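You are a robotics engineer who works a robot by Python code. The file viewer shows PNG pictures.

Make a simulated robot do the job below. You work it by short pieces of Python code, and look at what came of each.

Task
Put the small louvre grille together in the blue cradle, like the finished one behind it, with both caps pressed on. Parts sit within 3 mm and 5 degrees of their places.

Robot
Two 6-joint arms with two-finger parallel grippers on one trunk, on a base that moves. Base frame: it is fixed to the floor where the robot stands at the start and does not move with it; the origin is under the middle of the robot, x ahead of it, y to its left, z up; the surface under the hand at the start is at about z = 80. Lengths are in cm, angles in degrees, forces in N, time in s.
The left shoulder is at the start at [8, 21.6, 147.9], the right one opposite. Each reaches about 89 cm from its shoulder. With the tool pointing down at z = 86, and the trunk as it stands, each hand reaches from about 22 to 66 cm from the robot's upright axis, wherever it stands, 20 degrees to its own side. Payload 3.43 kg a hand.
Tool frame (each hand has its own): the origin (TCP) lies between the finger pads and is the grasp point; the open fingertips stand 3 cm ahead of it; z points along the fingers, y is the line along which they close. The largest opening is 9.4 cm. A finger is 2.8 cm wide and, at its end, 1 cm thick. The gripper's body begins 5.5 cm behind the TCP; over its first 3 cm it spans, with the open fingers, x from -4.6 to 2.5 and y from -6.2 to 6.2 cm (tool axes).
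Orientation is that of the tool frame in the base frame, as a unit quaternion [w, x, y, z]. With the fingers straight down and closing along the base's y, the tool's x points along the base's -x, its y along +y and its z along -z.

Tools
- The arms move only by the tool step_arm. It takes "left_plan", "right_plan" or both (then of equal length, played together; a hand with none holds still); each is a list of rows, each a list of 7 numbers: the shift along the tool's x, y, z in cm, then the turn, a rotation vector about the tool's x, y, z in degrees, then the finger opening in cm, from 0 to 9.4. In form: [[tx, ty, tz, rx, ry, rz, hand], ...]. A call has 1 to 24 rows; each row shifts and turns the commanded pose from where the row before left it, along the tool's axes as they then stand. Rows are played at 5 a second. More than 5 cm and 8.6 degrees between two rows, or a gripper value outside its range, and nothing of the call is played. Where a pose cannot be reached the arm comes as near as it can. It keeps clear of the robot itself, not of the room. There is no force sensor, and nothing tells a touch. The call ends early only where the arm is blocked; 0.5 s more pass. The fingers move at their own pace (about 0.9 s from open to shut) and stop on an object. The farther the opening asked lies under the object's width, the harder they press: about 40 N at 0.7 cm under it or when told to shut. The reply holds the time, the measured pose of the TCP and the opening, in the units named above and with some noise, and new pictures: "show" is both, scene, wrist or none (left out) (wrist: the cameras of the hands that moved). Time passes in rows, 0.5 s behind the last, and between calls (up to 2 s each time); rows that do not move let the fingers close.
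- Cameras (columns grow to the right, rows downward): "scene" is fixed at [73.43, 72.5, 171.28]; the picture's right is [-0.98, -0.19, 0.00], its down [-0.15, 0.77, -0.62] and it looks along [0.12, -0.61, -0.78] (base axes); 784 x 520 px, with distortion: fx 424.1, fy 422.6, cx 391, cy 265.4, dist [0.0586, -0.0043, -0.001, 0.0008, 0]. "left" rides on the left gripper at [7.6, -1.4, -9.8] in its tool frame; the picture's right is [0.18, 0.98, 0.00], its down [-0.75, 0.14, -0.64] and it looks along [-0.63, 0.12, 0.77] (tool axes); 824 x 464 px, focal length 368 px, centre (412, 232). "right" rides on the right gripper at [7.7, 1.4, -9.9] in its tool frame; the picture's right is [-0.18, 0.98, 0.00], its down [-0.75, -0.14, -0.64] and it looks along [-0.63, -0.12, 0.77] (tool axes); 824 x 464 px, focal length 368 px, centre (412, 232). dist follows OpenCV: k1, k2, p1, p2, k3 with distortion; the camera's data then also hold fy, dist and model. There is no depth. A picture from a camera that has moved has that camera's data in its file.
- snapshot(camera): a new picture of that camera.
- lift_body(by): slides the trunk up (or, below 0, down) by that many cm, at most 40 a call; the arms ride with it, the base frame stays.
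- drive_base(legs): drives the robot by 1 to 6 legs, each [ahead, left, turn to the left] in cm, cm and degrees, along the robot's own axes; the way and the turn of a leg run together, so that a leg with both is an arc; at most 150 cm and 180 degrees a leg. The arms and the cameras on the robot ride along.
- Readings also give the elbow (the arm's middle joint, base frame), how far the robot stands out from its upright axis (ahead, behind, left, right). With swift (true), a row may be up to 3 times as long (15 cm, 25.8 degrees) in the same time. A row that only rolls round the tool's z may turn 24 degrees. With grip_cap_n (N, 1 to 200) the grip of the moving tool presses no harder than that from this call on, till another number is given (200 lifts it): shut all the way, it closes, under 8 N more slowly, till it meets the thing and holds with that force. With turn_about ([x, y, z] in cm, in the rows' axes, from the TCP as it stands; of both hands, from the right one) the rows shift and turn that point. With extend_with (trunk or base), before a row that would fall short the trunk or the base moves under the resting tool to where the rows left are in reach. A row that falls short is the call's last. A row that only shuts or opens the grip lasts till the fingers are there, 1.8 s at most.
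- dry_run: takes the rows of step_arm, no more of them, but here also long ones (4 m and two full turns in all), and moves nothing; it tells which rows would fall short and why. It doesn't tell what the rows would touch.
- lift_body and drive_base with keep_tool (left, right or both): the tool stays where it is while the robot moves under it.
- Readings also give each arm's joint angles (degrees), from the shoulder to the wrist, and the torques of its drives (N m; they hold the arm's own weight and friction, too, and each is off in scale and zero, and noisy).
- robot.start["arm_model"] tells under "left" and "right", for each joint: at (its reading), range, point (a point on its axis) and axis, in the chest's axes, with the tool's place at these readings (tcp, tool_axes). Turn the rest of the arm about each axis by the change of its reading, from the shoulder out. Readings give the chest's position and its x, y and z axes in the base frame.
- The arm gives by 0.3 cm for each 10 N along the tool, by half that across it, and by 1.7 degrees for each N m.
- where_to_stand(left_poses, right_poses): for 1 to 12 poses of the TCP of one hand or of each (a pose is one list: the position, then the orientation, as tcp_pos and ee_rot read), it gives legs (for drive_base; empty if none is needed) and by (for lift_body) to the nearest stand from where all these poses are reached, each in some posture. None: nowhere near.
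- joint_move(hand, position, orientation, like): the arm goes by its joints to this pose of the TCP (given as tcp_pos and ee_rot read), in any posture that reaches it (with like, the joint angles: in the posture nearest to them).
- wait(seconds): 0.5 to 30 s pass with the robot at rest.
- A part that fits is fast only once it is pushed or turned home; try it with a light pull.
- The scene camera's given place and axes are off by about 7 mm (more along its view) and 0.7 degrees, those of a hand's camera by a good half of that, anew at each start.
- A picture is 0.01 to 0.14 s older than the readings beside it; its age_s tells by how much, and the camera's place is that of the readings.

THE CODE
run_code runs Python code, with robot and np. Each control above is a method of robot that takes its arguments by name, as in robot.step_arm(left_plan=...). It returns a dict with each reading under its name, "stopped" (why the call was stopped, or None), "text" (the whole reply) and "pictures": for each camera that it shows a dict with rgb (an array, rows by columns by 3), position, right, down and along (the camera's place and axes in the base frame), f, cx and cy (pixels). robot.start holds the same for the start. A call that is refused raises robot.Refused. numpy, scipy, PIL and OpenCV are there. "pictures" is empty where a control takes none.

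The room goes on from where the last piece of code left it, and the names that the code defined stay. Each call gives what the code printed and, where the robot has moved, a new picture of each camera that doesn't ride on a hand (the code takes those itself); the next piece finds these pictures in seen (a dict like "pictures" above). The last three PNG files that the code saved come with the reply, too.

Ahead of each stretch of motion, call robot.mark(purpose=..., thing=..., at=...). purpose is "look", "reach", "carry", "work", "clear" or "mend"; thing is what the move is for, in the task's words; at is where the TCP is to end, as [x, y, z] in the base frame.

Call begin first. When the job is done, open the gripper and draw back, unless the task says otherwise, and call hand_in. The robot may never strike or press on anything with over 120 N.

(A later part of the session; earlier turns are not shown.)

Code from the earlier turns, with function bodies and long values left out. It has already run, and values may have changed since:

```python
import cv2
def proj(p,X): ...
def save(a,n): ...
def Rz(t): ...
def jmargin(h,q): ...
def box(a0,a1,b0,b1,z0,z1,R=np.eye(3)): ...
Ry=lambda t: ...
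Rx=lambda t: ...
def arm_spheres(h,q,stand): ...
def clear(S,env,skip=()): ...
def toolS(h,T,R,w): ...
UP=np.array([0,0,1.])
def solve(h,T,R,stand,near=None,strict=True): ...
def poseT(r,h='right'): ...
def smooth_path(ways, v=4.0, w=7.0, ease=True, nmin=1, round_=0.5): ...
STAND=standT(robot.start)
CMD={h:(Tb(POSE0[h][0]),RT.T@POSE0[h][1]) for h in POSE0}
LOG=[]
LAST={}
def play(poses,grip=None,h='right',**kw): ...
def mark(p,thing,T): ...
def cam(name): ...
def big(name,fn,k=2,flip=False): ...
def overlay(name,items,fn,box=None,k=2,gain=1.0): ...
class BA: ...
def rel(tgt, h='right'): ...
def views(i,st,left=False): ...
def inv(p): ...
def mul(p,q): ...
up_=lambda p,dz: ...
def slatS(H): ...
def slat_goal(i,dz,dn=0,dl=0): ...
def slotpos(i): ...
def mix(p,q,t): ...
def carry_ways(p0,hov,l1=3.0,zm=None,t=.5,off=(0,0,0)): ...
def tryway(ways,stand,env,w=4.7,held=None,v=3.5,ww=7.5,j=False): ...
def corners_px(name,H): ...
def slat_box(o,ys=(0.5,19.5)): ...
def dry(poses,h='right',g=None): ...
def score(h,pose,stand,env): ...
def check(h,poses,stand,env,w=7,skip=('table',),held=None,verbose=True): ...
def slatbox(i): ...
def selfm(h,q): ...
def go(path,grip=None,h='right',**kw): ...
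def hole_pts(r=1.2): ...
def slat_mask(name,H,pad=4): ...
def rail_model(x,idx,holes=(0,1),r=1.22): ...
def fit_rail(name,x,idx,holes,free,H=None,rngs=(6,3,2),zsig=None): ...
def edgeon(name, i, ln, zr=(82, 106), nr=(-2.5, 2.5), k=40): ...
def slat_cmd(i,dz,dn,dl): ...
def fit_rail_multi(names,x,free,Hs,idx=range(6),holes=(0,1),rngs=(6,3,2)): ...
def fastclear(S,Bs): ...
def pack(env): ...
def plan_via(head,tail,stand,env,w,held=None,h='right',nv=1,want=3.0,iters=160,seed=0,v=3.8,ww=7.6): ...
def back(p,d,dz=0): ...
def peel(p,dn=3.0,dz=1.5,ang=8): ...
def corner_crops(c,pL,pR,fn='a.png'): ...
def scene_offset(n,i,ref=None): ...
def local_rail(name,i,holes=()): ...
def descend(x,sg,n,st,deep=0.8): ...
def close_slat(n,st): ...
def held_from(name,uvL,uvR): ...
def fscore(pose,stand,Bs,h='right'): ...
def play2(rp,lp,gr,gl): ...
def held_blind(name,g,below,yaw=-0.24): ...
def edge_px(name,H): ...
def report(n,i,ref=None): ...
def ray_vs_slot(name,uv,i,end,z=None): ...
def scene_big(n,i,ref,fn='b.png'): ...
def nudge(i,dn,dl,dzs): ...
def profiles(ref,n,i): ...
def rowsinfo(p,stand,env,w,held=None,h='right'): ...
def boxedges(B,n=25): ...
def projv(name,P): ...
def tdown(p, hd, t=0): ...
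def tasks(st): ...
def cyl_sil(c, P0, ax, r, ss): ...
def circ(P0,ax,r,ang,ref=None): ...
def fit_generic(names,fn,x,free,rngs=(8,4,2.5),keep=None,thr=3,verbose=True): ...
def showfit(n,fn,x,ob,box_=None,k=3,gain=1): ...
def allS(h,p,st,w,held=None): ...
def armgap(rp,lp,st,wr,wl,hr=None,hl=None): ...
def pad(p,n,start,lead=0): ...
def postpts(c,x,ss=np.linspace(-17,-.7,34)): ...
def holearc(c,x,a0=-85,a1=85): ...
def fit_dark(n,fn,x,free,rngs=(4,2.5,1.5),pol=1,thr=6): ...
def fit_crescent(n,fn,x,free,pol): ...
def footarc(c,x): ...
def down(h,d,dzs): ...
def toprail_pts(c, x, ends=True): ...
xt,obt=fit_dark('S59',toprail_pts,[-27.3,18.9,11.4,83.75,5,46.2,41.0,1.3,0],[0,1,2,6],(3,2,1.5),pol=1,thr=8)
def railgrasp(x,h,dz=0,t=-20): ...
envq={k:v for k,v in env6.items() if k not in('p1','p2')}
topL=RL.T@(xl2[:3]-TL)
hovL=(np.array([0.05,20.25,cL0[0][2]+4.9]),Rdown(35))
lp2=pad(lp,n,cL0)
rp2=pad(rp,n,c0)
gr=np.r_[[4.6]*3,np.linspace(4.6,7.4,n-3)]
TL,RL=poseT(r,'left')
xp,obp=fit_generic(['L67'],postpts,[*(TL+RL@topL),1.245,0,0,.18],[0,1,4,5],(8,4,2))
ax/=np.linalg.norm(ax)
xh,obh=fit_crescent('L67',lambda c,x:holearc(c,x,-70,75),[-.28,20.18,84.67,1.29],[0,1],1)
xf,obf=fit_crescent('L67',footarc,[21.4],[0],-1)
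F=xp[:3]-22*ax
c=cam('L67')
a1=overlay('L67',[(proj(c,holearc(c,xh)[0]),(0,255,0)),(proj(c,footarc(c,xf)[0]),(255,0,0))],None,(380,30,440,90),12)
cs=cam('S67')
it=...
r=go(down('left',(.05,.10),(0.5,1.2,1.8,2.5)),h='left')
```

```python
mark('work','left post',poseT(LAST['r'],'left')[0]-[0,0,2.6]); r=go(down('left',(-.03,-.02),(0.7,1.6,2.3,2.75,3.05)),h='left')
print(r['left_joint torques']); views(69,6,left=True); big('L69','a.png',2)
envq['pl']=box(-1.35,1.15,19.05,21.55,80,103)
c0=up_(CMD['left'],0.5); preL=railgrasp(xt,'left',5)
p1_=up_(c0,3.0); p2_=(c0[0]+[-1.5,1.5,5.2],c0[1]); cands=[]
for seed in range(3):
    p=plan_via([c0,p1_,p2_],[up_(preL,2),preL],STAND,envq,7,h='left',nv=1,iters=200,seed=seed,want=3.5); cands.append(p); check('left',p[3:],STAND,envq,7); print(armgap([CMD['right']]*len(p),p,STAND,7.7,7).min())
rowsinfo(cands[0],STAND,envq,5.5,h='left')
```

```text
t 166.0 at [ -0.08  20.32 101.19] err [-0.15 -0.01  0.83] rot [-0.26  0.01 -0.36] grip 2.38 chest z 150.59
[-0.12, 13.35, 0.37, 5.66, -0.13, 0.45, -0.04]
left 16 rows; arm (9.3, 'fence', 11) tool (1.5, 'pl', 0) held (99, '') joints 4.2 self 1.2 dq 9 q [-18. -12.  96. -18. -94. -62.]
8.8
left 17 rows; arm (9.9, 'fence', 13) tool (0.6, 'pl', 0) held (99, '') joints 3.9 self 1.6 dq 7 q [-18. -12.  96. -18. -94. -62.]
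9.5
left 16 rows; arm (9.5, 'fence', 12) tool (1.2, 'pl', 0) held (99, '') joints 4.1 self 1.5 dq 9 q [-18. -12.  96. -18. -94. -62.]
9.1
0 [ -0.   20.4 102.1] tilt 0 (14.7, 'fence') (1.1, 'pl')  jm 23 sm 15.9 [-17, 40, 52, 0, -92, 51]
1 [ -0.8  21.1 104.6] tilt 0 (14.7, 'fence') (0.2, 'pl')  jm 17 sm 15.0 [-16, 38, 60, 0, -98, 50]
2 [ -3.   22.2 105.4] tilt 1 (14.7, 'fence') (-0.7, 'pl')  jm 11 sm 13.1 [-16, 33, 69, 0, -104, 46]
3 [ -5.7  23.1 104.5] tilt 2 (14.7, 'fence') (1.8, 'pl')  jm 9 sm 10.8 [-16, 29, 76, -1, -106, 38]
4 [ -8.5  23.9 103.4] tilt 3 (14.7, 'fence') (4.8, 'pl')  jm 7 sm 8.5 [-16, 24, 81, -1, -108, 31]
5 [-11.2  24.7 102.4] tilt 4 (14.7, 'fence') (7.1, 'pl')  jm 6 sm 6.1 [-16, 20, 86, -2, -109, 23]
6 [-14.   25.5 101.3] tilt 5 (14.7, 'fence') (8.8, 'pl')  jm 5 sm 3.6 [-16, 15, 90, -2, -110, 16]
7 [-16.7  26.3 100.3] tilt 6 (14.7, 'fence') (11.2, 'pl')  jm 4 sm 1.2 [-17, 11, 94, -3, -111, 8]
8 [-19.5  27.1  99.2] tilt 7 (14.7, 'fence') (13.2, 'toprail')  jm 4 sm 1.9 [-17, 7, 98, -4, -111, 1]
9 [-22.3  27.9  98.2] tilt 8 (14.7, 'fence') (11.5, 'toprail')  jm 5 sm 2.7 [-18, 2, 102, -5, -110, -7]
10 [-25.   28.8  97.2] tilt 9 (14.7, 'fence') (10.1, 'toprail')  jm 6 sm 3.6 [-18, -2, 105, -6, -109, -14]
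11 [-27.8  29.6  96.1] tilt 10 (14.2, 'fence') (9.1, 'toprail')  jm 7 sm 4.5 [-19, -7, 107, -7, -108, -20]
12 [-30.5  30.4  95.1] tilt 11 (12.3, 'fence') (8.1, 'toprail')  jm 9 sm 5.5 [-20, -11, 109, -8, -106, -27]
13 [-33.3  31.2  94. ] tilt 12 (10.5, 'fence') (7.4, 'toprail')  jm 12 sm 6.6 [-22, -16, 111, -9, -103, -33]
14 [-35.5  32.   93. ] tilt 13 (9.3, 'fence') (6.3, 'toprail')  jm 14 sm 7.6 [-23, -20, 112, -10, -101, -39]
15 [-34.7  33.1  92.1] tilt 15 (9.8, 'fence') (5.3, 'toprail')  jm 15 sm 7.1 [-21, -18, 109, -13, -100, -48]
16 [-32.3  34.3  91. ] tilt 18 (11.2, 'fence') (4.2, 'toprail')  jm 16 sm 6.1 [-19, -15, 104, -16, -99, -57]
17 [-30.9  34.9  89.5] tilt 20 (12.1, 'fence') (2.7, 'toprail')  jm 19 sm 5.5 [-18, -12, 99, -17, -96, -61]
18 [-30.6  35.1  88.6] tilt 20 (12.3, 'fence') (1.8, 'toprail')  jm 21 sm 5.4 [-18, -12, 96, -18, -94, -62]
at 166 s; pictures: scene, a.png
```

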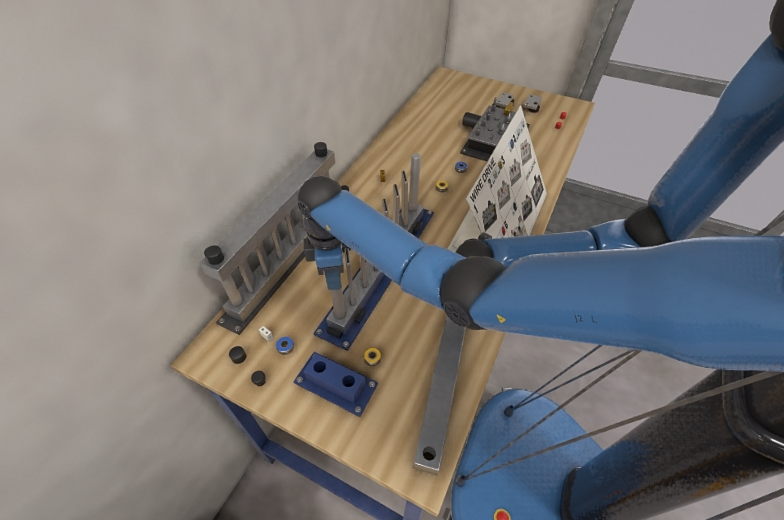

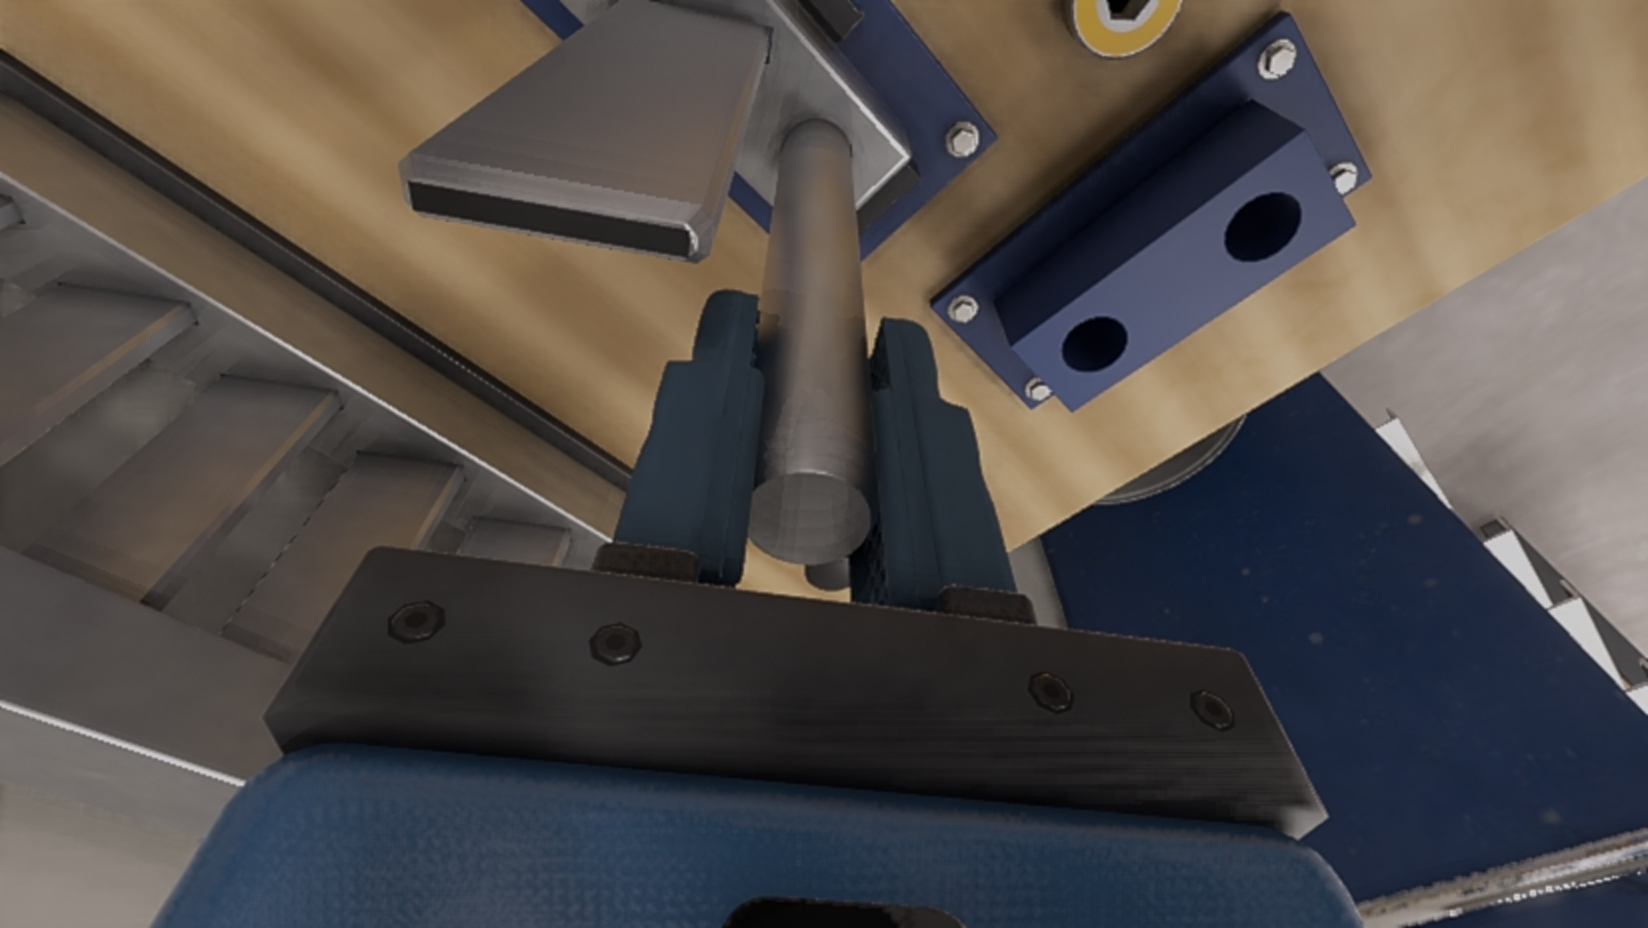

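```python
e=up_(preL,2.0); s0=up_(c0,5.9)
def mixR(a,b_,t): return mix(a,b_,t)[1]
ways=[up_(c0,3.8),(s0[0]+[0,0,.3],mixR(s0,e,.03)),(s0[0]+[-4.5,2.2,-.1],mixR(s0,e,.16)),(np.array([-18,29,97.5]),mixR(s0,e,.55)),e,preL]
p=[up_(c0,1.2),up_(c0,3.8)]+smooth_path(ways,v=4,w=8.2,round_=.4)
rowsinfo(p,STAND,envq,5.0,h='left'); print(armgap([CMD['right']]*len(p),p,STAND,7.7,7).min(),dry(p,'left',5))
```

```text
0 [  0.1  20.3 102.1] tilt 0 (14.7, 'fence') (0.8, 'pl')  jm 23 sm 16.0 [-17, 40, 52, 0, -92, 51]
1 [  0.1  20.3 104.7] tilt 0 (14.7, 'fence') (0.8, 'pl')  jm 18 sm 15.9 [-17, 40, 57, 0, -97, 51]
2 [ -0.1  20.4 105.7] tilt 0 (14.7, 'fence') (0.8, 'pl')  jm 16 sm 15.9 [-17, 40, 59, 0, -99, 49]
3 [ -1.2  21.  106.9] tilt 2 (14.7, 'fence') (0.8, 'pl')  jm 12 sm 15.2 [-17, 38, 64, 0, -103, 43]
4 [ -3.5  22.1 106.7] tilt 3 (14.7, 'fence') (0.6, 'pl')  jm 7 sm 13.5 [-16, 34, 70, -1, -108, 35]
5 [ -5.9  23.2 105.6] tilt 5 (14.7, 'fence') (2.7, 'pl')  jm 5 sm 11.6 [-16, 30, 75, -2, -110, 27]
6 [ -8.3  24.4 104.1] tilt 6 (14.7, 'fence') (5.3, 'pl')  jm 4 sm 9.6 [-16, 26, 79, -3, -111, 19]
7 [-10.7  25.5 102.4] tilt 8 (14.7, 'fence') (6.5, 'pl')  jm 4 sm 7.4 [-16, 22, 82, -4, -111, 11]
8 [-13.1  26.7 100.8] tilt 9 (14.7, 'fence') (7.8, 'pl')  jm 4 sm 5.2 [-16, 18, 85, -5, -111, 2]
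9 [-15.5  27.8  99.2] tilt 11 (14.7, 'fence') (10.0, 'pl')  jm 4 sm 3.0 [-16, 14, 88, -6, -111, -6]
10 [-17.8  28.9  97.7] tilt 12 (14.7, 'fence') (11.8, 'stand')  jm 5 sm 1.5 [-16, 10, 90, -8, -110, -14]
11 [-19.8  29.9  96.5] tilt 14 (14.7, 'fence') (10.6, 'toprail')  jm 6 sm 2.0 [-16, 7, 92, -10, -109, -22]
12 [-21.7  30.8  95.4] tilt 15 (14.7, 'fence') (9.0, 'toprail')  jm 7 sm 2.6 [-16, 4, 94, -11, -108, -29]
13 [-23.7  31.7  94.4] tilt 16 (14.7, 'fence') (7.5, 'toprail')  jm 8 sm 3.2 [-17, 0, 96, -13, -107, -37]
14 [-25.6  32.7  93.3] tilt 17 (14.7, 'fence') (6.3, 'toprail')  jm 10 sm 3.8 [-17, -3, 97, -14, -105, -44]
15 [-27.5  33.6  92.3] tilt 18 (14.4, 'fence') (5.3, 'toprail')  jm 13 sm 4.4 [-17, -6, 99, -16, -102, -51]
16 [-29.4  34.5  91.2] tilt 19 (13.0, 'fence') (4.3, 'toprail')  jm 15 sm 5.0 [-18, -10, 100, -17, -100, -58]
17 [-30.4  35.   89.6] tilt 20 (12.3, 'fence') (2.8, 'toprail')  jm 19 sm 5.4 [-18, -11, 98, -18, -96, -61]
18 [-30.6  35.1  88.6] tilt 20 (12.3, 'fence') (1.7, 'toprail')  jm 21 sm 5.4 [-18, -12, 96, -18, -94, -62]
10.7 every row is in reach
at 166 s; pictures: scene
```

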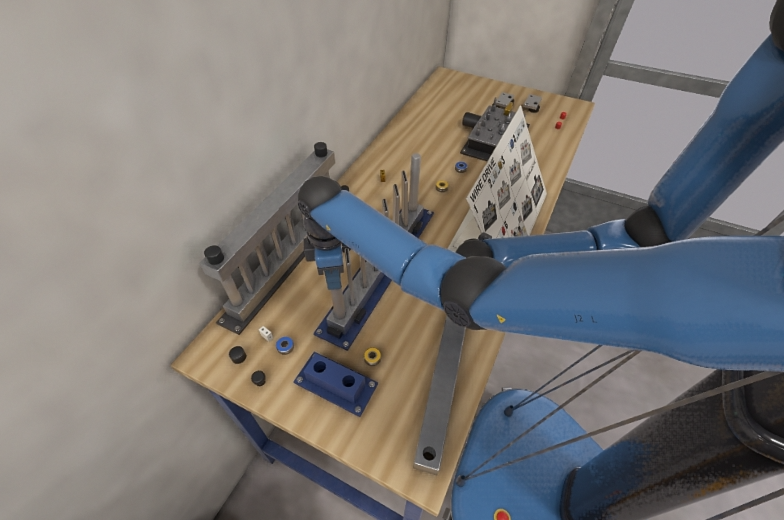

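```python
ways=[up_(c0,4.2),(s0[0]+[0,0,1.4],mixR(s0,e,.03)),(s0[0]+[-4.3,2.2,0.9],mixR(s0,e,.16)),(np.array([-17.5,29,97.5]),mixR(s0,e,.55)),e,preL]
p=[up_(c0,1.4),up_(c0,4.2)]+smooth_path(ways,v=4,w=8.2,round_=.4)
ok=check('left',p[3:],STAND,envq,5.0); print([clear(toolS('left',*q,5.),envq)[0] for q in p[:8]])
if ok[3]>1.5:
    mark('clear','left post',s0[0]); play([c0,c0],[2.4,4.8],'left')
    mark('reach','top rail',preL[0]); r=go(p,np.r_[[4.8]*6,np.linspace(5.2,7.7,len(p)-6)],'left')
    views(70,6,left=True); big('L70','a.png',2)
```

```text
left 16 rows; arm (12.3, 'fence', 14) tool (1.6, 'pl', 1) held (99, '') joints 3.0 self 1.4 dq 8 q [-18. -12.  96. -18. -94. -62.]
[0.8, 0.8, 1.1, 1.9, 1.6, 2.3, 4.7, 6.7]
t 167.1 at [ -0.14  20.25 101.18] err [-0.21 -0.08  0.32] rot [0.01 0.26 0.1 ] grip 4.78 chest z 150.56
t 171.3 at [-30.9   35.01  88.88] err [-0.28 -0.07  0.33] rot [ 0.22  0.31 -0.09] grip 7.67 chest z 150.56
at 171 s; pictures: scene, a.png
```

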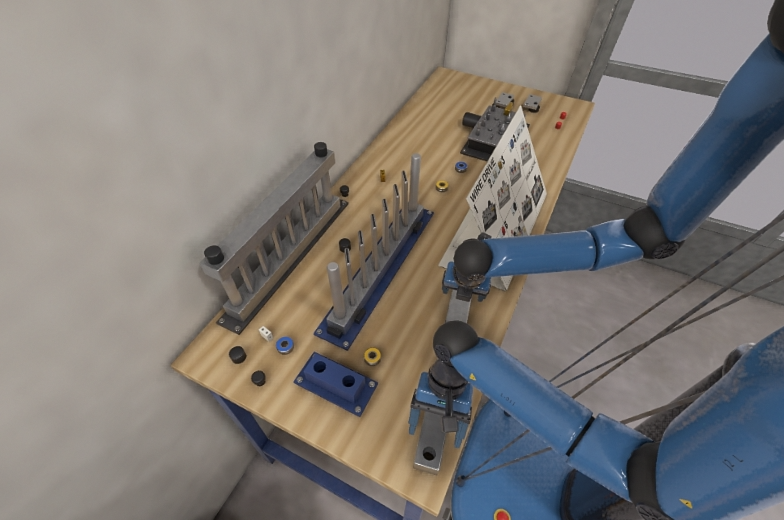

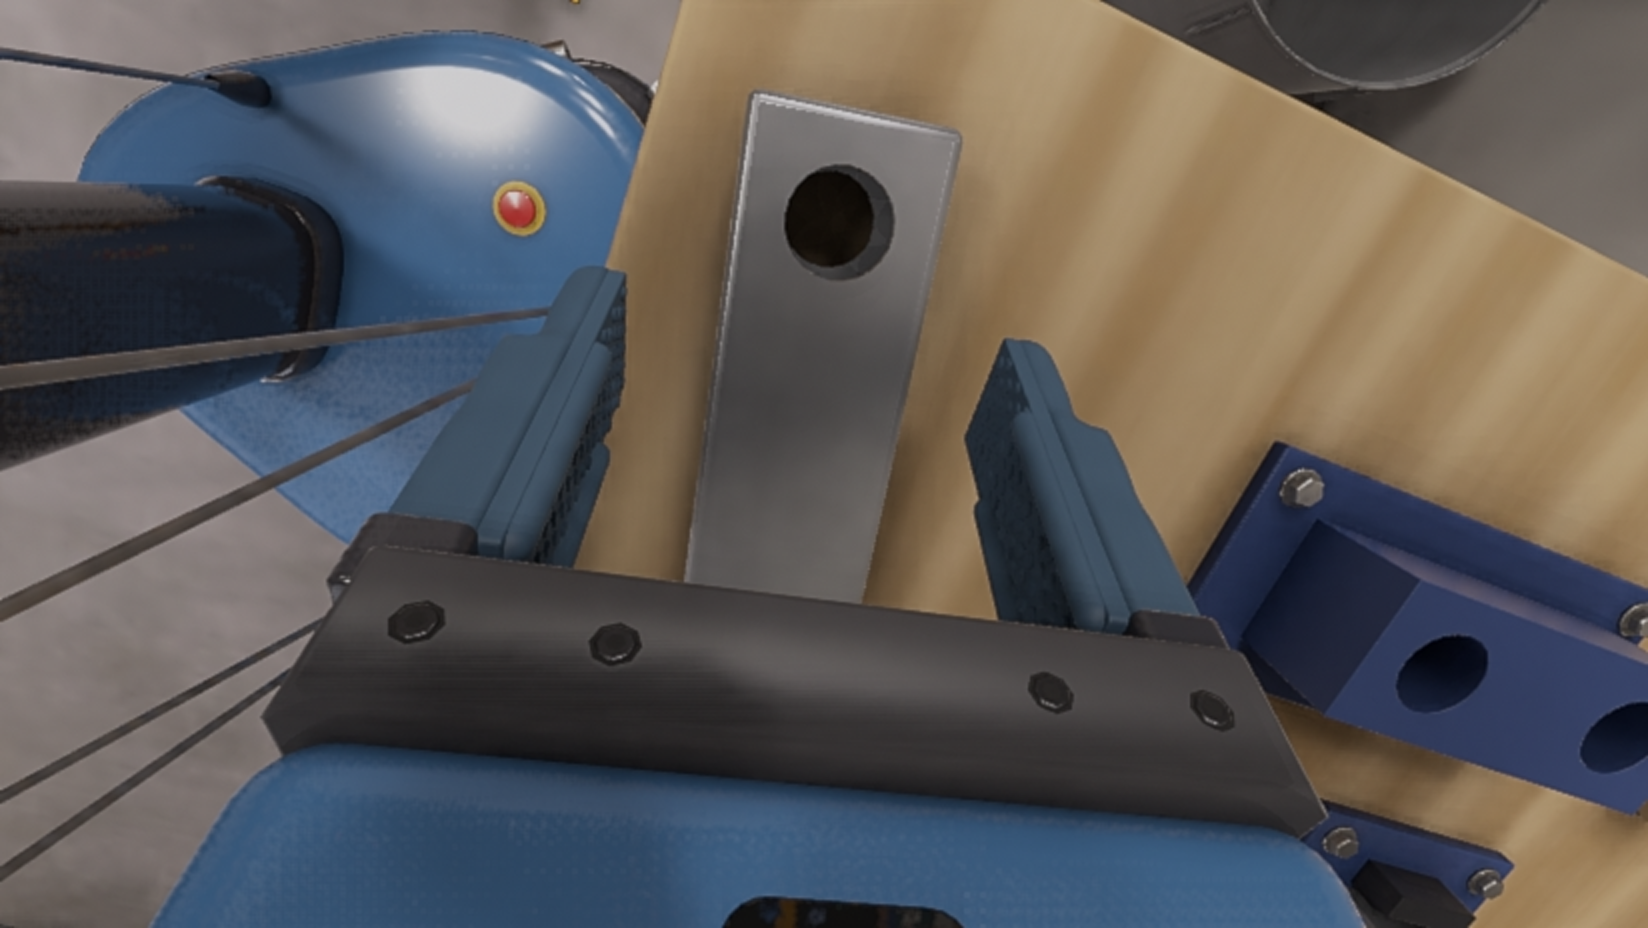

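```python
def endpts(c,x,sg=None,parts='hse'):
    # x: hole centre a,b,ztop, yaw, width, hole r, sg(+1 left end), roll, pitch
    sg=x[6]; Rr=Rz(np.radians(x[3]))@Ry(np.radians(x[7]))@Rx(np.radians(x[8])); P=[];N=[];Tn=[]
    if 'h' in parts:
        Q=circ(np.zeros(3),UP*1.,x[5],np.arange(0,360,10)); P+=list(Q[0]);N+=list(Q[1]);Tn+=list(Q[2])
    if 's' in parts:
        for s in(1,-1):
            for y in np.linspace(2.2,-13,40): P.append((s*x[4]/2,sg*y,-.12)); N.append((s,0,0)); Tn.append((0,1,0))
    return np.array(P,float)@Rr.T+x[:3],np.array(N,float)@Rr.T,np.array(Tn,float)@Rr.T
ends={}; ims=[]
for h,n,sg in(('right','R70',-1),('left','L70',1)):
    u=Rz(np.radians(xt[2]))@[0,1.,0]; x0=[*(xt[:2]+sg*20.5*u[:2]),83.75,xt[2],5.0,1.3,sg,0,0]
    x,ob=fit_generic([n],endpts,x0,[0,1,3],(12,6,3)); x,ob=fit_generic([n],endpts,x,[0,1,3,4,5],(2,2)); ends[h]=x
    ims.append(showfit(n,endpts,x,ob,(310,0,510,320),3))
save(np.hstack(ims),'a.png'); d=ends['left'][:2]-ends['right'][:2]; print(np.linalg.norm(d),np.degrees(np.arctan2(-d[0],d[1])))
```

```text
['R70'] [-23.265, -1.366, 83.75, 10.219, 5.0, 1.3, -1.0, 0.0, 0.0] 88 0.96
['R70'] [-23.271, -1.375, 83.75, 10.659, 4.869, 1.271, -1.0, 0.0, 0.0] 88 0.43
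['L70'] [-31.37, 38.861, 83.75, 11.375, 5.0, 1.3, 1.0, 0.0, 0.0] 82 0.8
['L70'] [-31.344, 38.873, 83.75, 11.169, 4.905, 1.268, 1.0, 0.0, 0.0] 74 0.19
41.050613178718194 11.342252027892345
at 171 s; pictures: a.png
```

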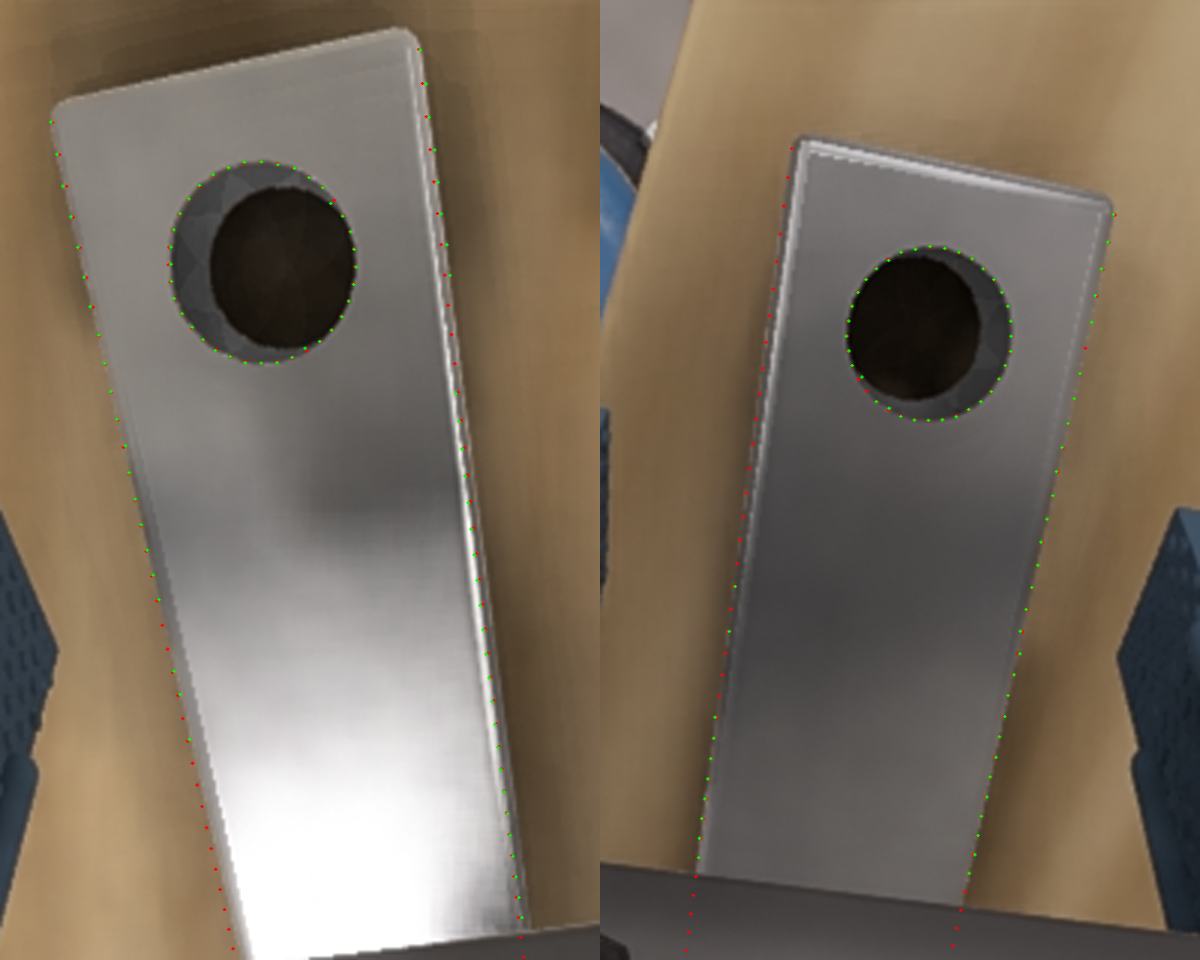

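```python
YAW=11.35; u=Rz(np.radians(YAW))@[0,1.,0]; tgs={}; cs_={}
for h,sg in(('right',-1),('left',1)):
    tgs[h]=tdown(np.r_[ends[h][:2],83.55]-sg*3.85*u,-90*sg+YAW,-20); cs_[h]=rel(tgs[h],h)
ps={h:[up_(cs_[h],z) for z in(4.3,2.6,1.0,.25,0)] for h in cs_}
mark('reach','top rail',tgs['right'][0]); r=play2(ps['right'],ps['left'],6.6,6.6)
print([ (poseT(r,h)[0]-tgs[h][0]).round(2) for h in tgs], r['right_joint torques'], r['left_joint torques'])
r=play2([CMD['right']],[CMD['left']],3.6,3.6); print(r['right_joint torques'], r['left_joint torques'])
views(71,6,left=True); ims=[]; INH={}
for h,n,sg in(('right','R71',-1),('left','L71',1)):
    x0=ends[h].copy(); x0[3]=YAW
    x,ob=fit_generic([n],lambda c,x:endpts(c,x,parts='h'),x0,[0,1,5],(8,4,2)); INH[h]=x
    ims.append(showfit(n,endpts,x,ob,(280,0,560,330),3))
save(np.hstack(ims),'a.png')
```

```text
t 172.8 at [-24.22   2.54  83.49] err [-0.49  0.32  0.31] rot [ 0.34 -0.1   0.32] grip 6.58 | at [-30.54  35.21  83.64] err [-0.24  0.04  0.42] rot [ 0.18 -0.05 -0.06] grip 6.58
[array([-0.19,  0.14, -0.06]), array([0.05, 0.11, 0.09])] [1.56, 5.71, -0.76, 3.31, -0.38, -0.16, -0.23] [-0.24, 3.34, 0.31, 7.06, -0.27, -0.18, -0.02]
t 173.5 at [-24.21   2.53  83.46] err [-0.48  0.31  0.28] rot [ 0.42 -0.01  0.22] grip 5.43 | at [-30.56  35.22  83.61] err [-0.26  0.05  0.39] rot [0.14 0.09 0.05] grip 5.43
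[0.6, 5.68, -0.92, 3.74, -0.33, -0.08, -0.29] [-0.37, 4.37, 0.82, 7.01, -0.47, 0.03, -0.01]
['R71'] [-23.421, -1.288, 83.75, 11.35, 4.869, 1.276, -1.0, 0.0, 0.0] 34 0.16
['L71'] [-31.26, 38.932, 83.75, 11.35, 4.905, 1.287, 1.0, 0.0, 0.0] 36 0.16
at 174 s; pictures: scene, a.png
```

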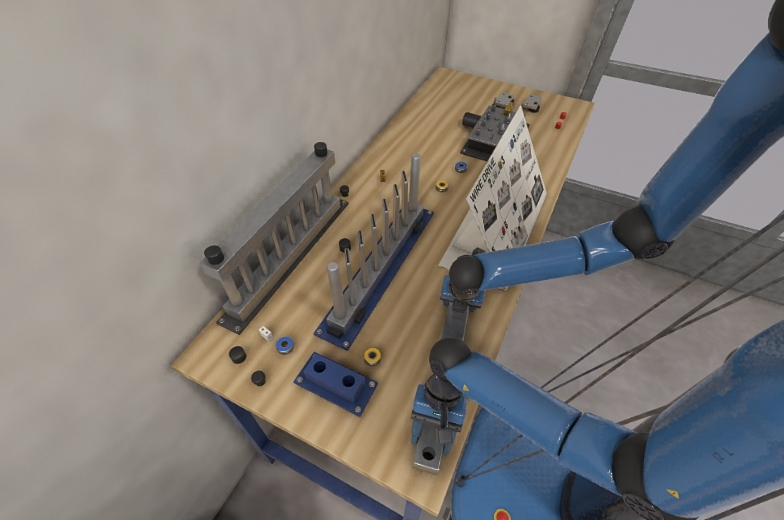

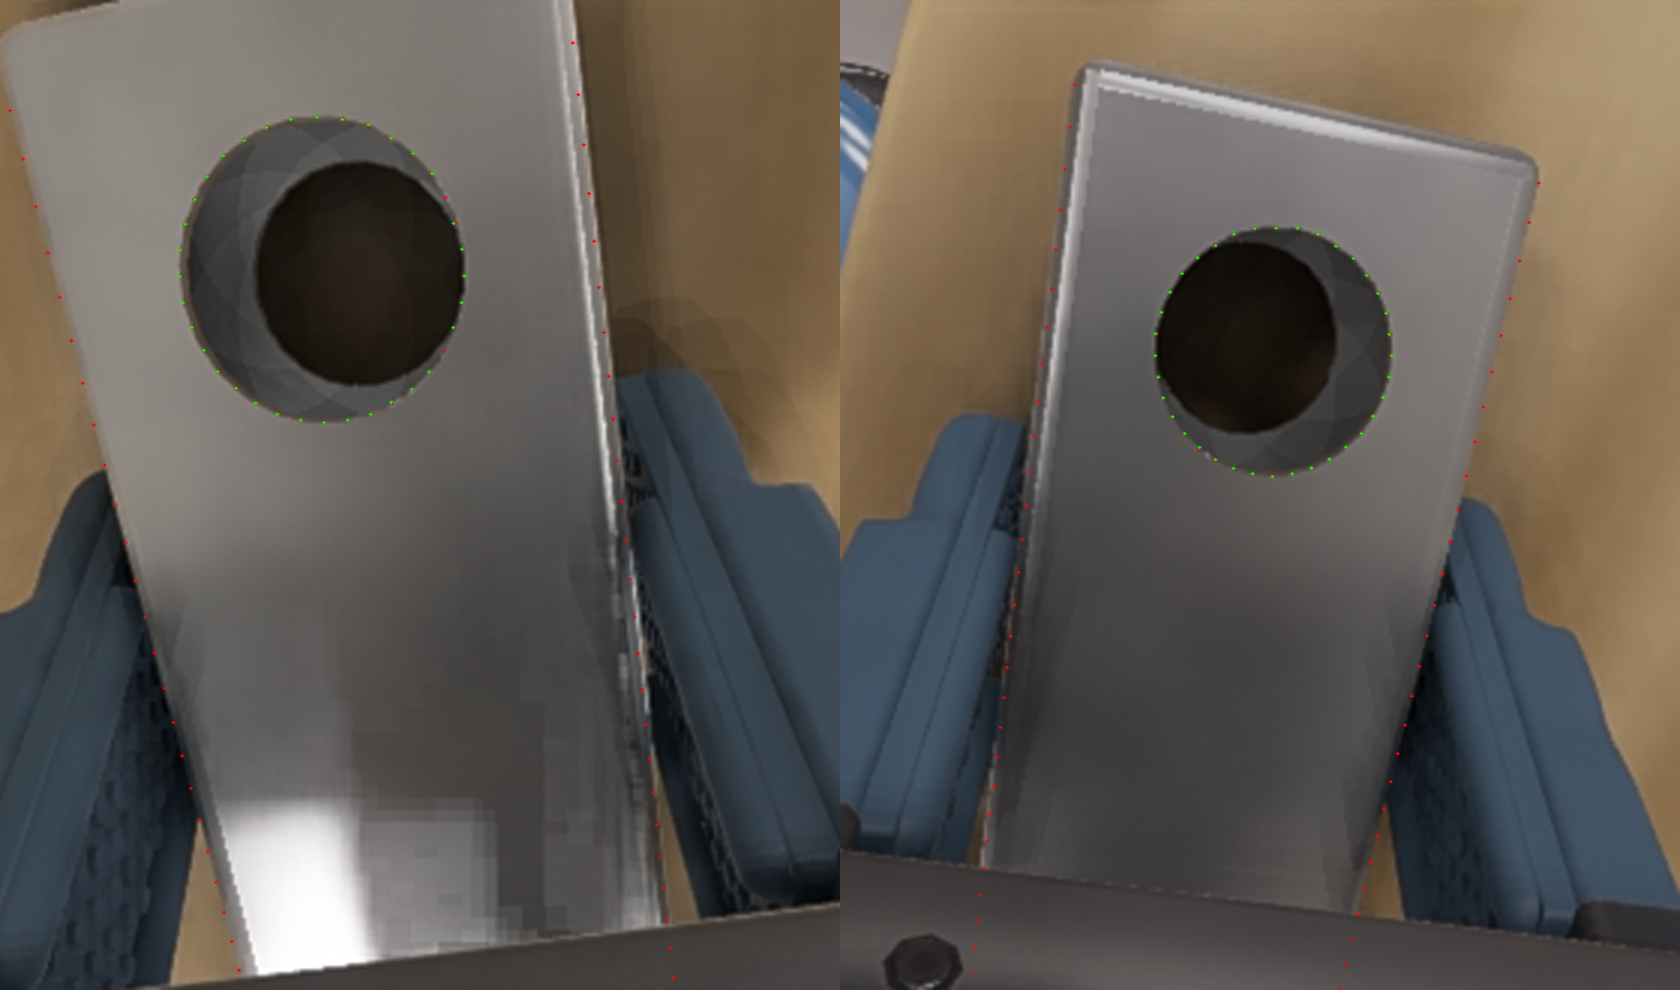

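```python
r=robot.snapshot(camera='right'); print(r['text'][:700])
print([(round(l['t'],1),l.get('right_grip_width')) for l in LOG[:30] if isinstance(l,dict)])
r2=robot.snapshot(camera='left')
save(np.hstack([cv2.resize(p['rgb'][60:330,250:600],None,fx=2.5,fy=2.5,interpolation=cv2.INTER_CUBIC) for p in (r['pictures']['right'],r2['pictures']['left'])]),'a.png')
```

```text
taken
[(3.0, 7.63), (6.5, 7.63), (8.0, 7.2), (9.2, 7.2), (10.2, 4.99), (11.2, 4.99), (13.2, 4.99), (19.1, 4.99), (21.1, 4.99), (21.9, 4.99), (23.1, 4.99), (23.9, 4.99), (24.5, 4.99), (25.5, 6.78), (28.0, 6.78), (30.6, 6.78), (31.7, 6.39), (32.6, 4.7), (34.3, 4.7), (37.2, 4.7), (38.8, 4.7), (41.1, 4.7), (42.6, 4.7), (43.8, 4.7), (45.0, 4.7), (45.7, 6.42), (49.3, 6.42), (50.8, 6.42), (51.8, 6.01), (52.9, 4.7)]
at 174 s; pictures: a.png
```

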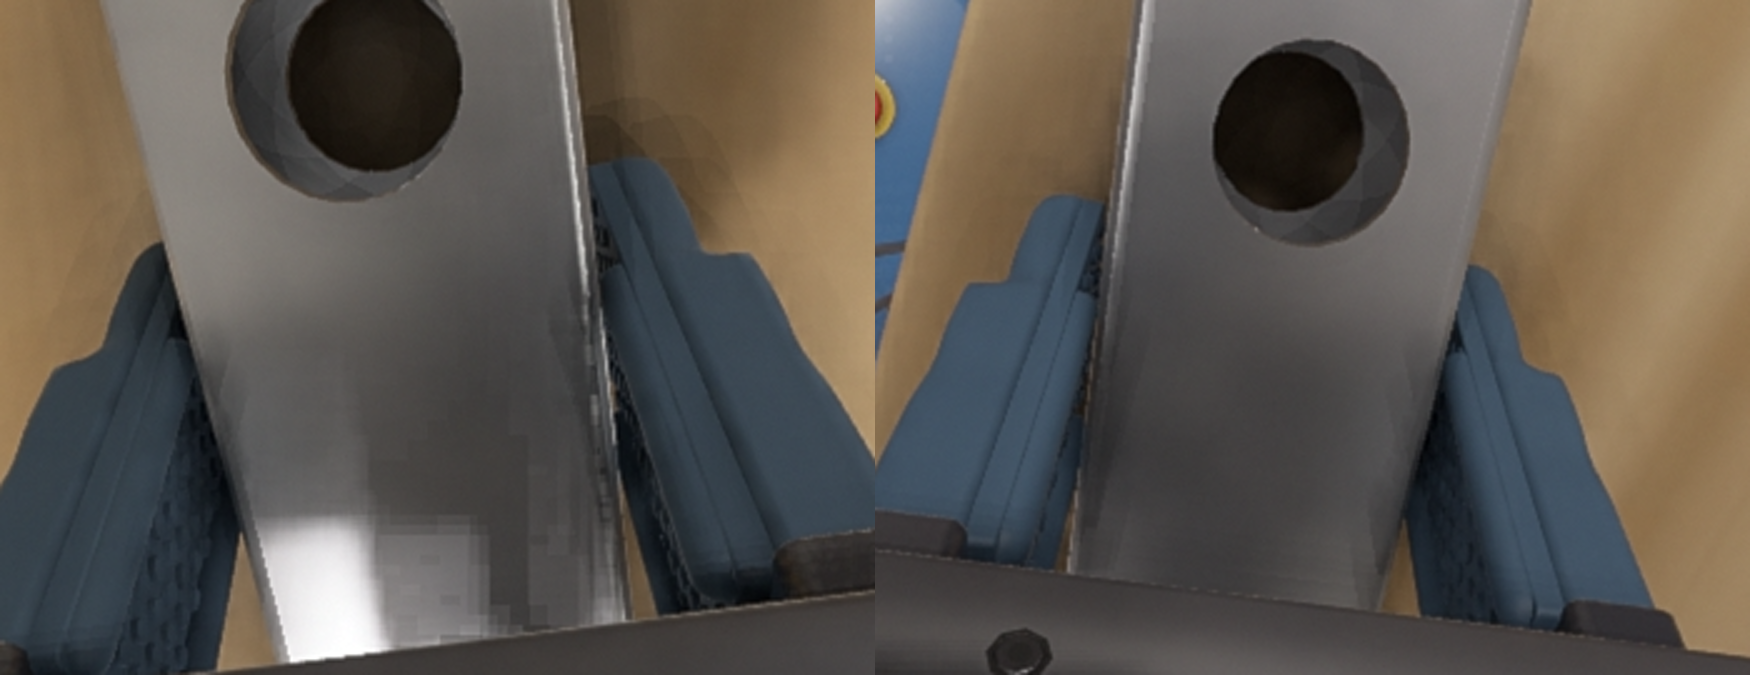

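```python
cs=cam('S70'); Rr=Rz(np.radians(YAW)); o=np.r_[ends['left'][:2],83.75]
P=np.array([(x_,2.6,z_) for x_ in(-2.5,2.5) for z_ in np.linspace(-3.8,0,5)]+[(x_,2.6,z_) for x_ in np.linspace(-2.5,2.5,6) for z_ in(-3.8,0)])@Rr.T+o
save(np.hstack([overlay('S70',[],None,(408,440,448,480),18),overlay('S70',[(proj(cs,P),(255,0,0))],None,(408,440,448,480),18)]),'a.png')
# the rail's frame (commanded), origin midway between the holes on the top face
ctr=np.r_[(ends['left'][:2]+ends['right'][:2])/2,83.75]; RP0=(ctr,Rz(np.radians(YAW)))
GH={h:mul(inv(RP0),CMD[h]) for h in CMD}
def rpose(a,b_,z,yaw=0,pitch=0,roll=0): return np.array([a,b_,z],float),Rz(np.radians(yaw))@Rx(np.radians(pitch))@Ry(np.radians(roll))
def hands(ps): return [mul(p,GH['right']) for p in ps],[mul(p,GH['left']) for p in ps]
TRS=np.array([(x_,y_,z_,.9) for x_ in(-1.65,1.65) for y_ in np.linspace(-22.2,22.2,24) for z_ in(-.9,-2.9)])
envr={k:v for k,v in envq.items() if k!='toprail'}
def railinfo(ps,env=envr,stand=None):
    stand=stand or STAND; rp,lp=hands(ps); g=armgap(rp,lp,stand,5.4,5.4)
    for i,p in enumerate(ps):
        S=TRS.copy(); S[:,:3]=S[:,:3]@p[1].T+p[0]; s='%d %s rail %s gap %.0f'%(i,p[0].round(1),clear(S,env),g[i])
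        for h,pp in(('right',rp[i]),('left',lp[i])):
            q=solve(h,*pp,stand,strict=False)
            s+=' | unreach' if q is None else ' | %s %s jm %.0f sm %.1f J4 %.0f'%(clear(arm_spheres(h,q,stand),env),clear(toolS(h,*pp,5.4),env),jmargin(h,q),selfm(h,q),q[2])
        print(s)
ways=[up_(RP0,1.5),rpose(-26.3,19,87.5,10.5),rpose(-12,18.5,98,4),rpose(-8.3,8,104,1),rpose(-6.3,-.2,107.6,0),rpose(-4.6,-.2,107.7,0)]
ps=smooth_path(ways,v=3.2,w=5); railinfo(ps)
```

```text
0 [-26.8  18.8  86.1] rail (2.4, 'table') gap 12 | (12.5, 'sign') (2.5, 'table') jm 29 sm 2.6 J4 80 | (13.2, 'fence') (2.5, 'table') jm 26 sm 5.0 J4 90
1 [-25.4  18.9  88. ] rail (4.3, 'table') gap 12 | (12.4, 'sign') (3.3, 'sign') jm 26 sm 2.4 J4 82 | (13.8, 'fence') (4.4, 'table') jm 23 sm 4.7 J4 92
2 [-23.   18.9  89.9] rail (6.2, 'table') gap 12 | (11.9, 'sign') (3.1, 'sign') jm 23 sm 1.8 J4 82 | (14.9, 'fence') (6.3, 'table') jm 21 sm 4.1 J4 92
3 [-20.6  18.8  91.7] rail (7.3, 'sign') gap 12 | (11.3, 'sign') (3.0, 'sign') jm 21 sm 1.3 J4 82 | (14.9, 'fence') (7.9, 'stand') jm 18 sm 3.6 J4 91
4 [-18.1  18.7  93.5] rail (7.9, 'sign') gap 12 | (10.8, 'sign') (3.0, 'sign') jm 19 sm 0.8 J4 82 | (14.9, 'fence') (7.4, 'stand') jm 16 sm 3.1 J4 90
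5 [-15.6  18.6  95.3] rail (8.4, 'stand') gap 12 | (10.7, 'sign') (3.8, 'sign') jm 17 sm 1.7 J4 81 | (14.9, 'fence') (8.2, 'stand') jm 15 sm 2.6 J4 88
6 [-13.2  18.4  97.1] rail (7.3, 's3') gap 12 | (10.5, 'sign') (5.4, 'sign') jm 15 sm 3.6 J4 79 | (14.9, 'fence') (10.0, 'stand') jm 13 sm 2.1 J4 86
7 [-11.6  17.   98.8] rail (6.1, 's3') gap 12 | (10.0, 'sign') (4.5, 's3') jm 13 sm 4.7 J4 80 | (14.9, 'pl') (9.7, 'pl') jm 12 sm 3.1 J4 85
8 [-10.6  14.6 100.2] rail (5.2, 's4') gap 12 | (9.1, 'sign') (3.6, 's3') jm 12 sm 5.0 J4 82 | (14.9, 'fence') (7.8, 'pl') jm 10 sm 4.6 J4 83
9 [ -9.7  12.  101.7] rail (4.7, 's4') gap 12 | (8.5, 'sign') (3.4, 's4') jm 10 sm 5.5 J4 84 | (14.9, 'fence') (6.4, 'pl') jm 8 sm 6.0 J4 81
10 [ -8.8   9.5 103.1] rail (4.0, 's5') gap 12 | (8.3, 'sign') (2.7, 's4') jm 9 sm 6.1 J4 86 | (14.9, 'fence') (4.5, 'pl') jm 6 sm 7.5 J4 79
11 [ -8.    6.9 104.5] rail (3.5, 's5') gap 12 | (8.3, 'sign') (2.7, 's5') jm 8 sm 6.7 J4 87 | (14.9, 'fence') (3.0, 'pl') jm 5 sm 8.9 J4 76
12 [ -7.4   4.1 105.7] rail (3.4, 's5') gap 12 | (8.3, 'sign') (2.1, 's5') jm 8 sm 7.4 J4 87 | (14.9, 'fence') (2.2, 'pl') jm 5 sm 10.1 J4 73
13 [ -6.6   1.5 106.9] rail (2.8, 'pr') gap 12 | (8.6, 'sign') (2.7, 'pr') jm 7 sm 8.3 J4 87 | (14.9, 'fence') (1.6, 'pl') jm 5 sm 11.4 J4 69
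14 [ -5.4   0.1 107.5] rail (2.0, 'pl') gap 12 | (9.0, 'sign') (1.7, 'pr') jm 8 sm 9.5 J4 85 | (14.9, 'fence') (1.6, 'pl') jm 6 sm 12.8 J4 64
15 [ -4.6  -0.2 107.7] rail (1.5, 'pr') gap 12 | (9.1, 'sign') (1.7, 'pr') jm 8 sm 10.2 J4 83 | (14.9, 'fence') (1.8, 'pl') jm 7 sm 13.5 J4 61
at 174 s; pictures: a.png
```

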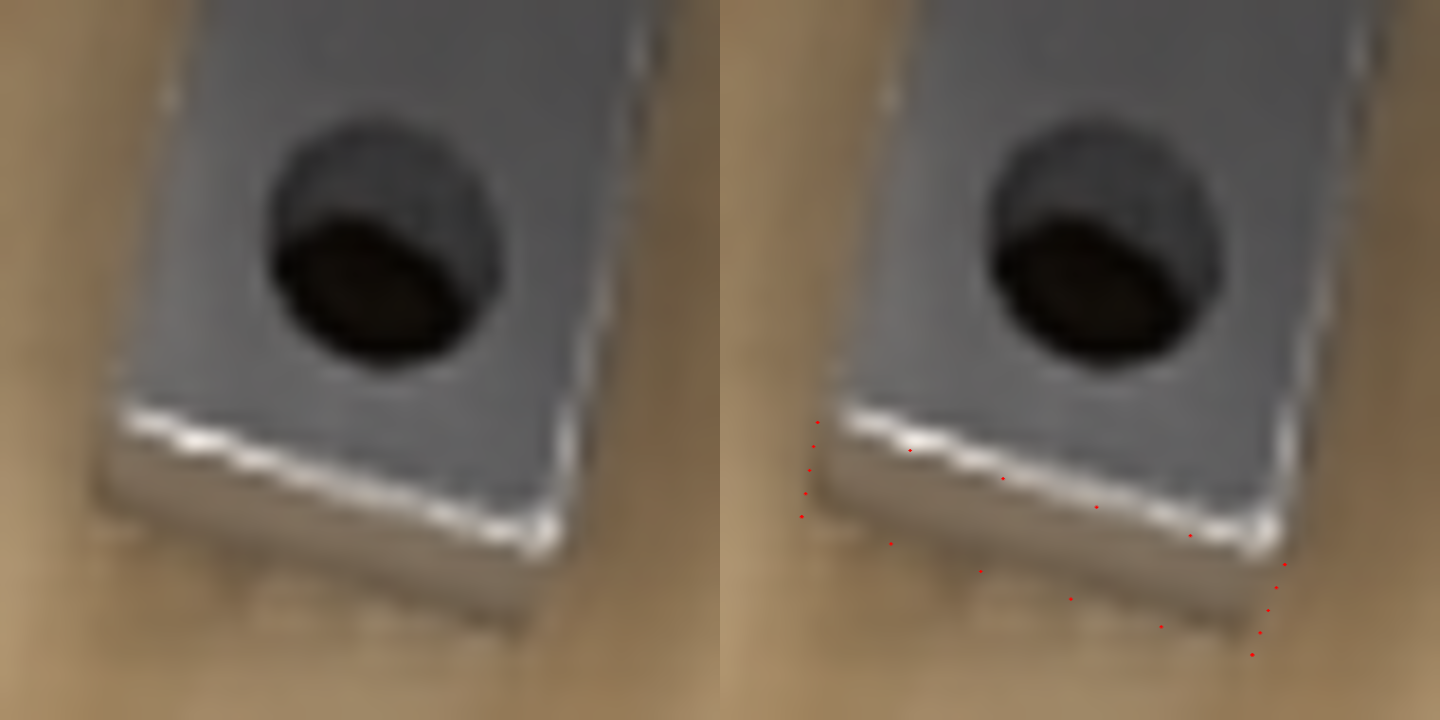

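```python
def slattop(c,x):
    # x: index, dl, dn, z
    g=slat_goal(int(x[0]),0); l,n=g[1][:,0],g[1][:,2]; o=np.r_[g[0][:2],x[3]]+x[1]*l+x[2]*n; P=[];N=[];Tn=[]
    for s in(1,-1):
        for t in np.linspace(-1.9,1.9,12): P.append(o+t*l+s*x[5]*n); N.append(s*n); Tn.append(l)
        for t in(-.12,0,.12): P.append(o+s*x[4]*l+t*n); N.append(s*l); Tn.append(n)
    return np.array(P),np.array(N),np.array(Tn)
ims=[]
for n,idx,bx in(('R63',range(1,6),(480,150,824,330)),('L60',range(6),(40,150,384,230)),('L69',[0],(160,60,504,150))):
    it=[]
    for i in idx:
        x=[i,0,0,100.87,2.15,.27]; it.append((proj(cam(n),slattop(None,x)[0]),(255,0,0)))
    ims.append(overlay(n,it,None,bx,4))
save(np.vstack(ims),'a.png')
cs=cam('S70'); it=[(proj(cs,slattop(None,[i,0,0,100.87,2.15,.0])[0][[0,11]]),(255,0,0)) for i in range(6)]+[(proj(cs,circ(np.array([a,b_,102.9]),UP*1.,1.06,np.arange(0,360,45))[0]),(0,255,0)) for a,b_ in((-.1,20.3),(-.06,-20.7))]
save(overlay('S70',it,None,(320,145,430,285),8),'b.png')
```

```text
at 174 s; pictures: a.png, b.png
```

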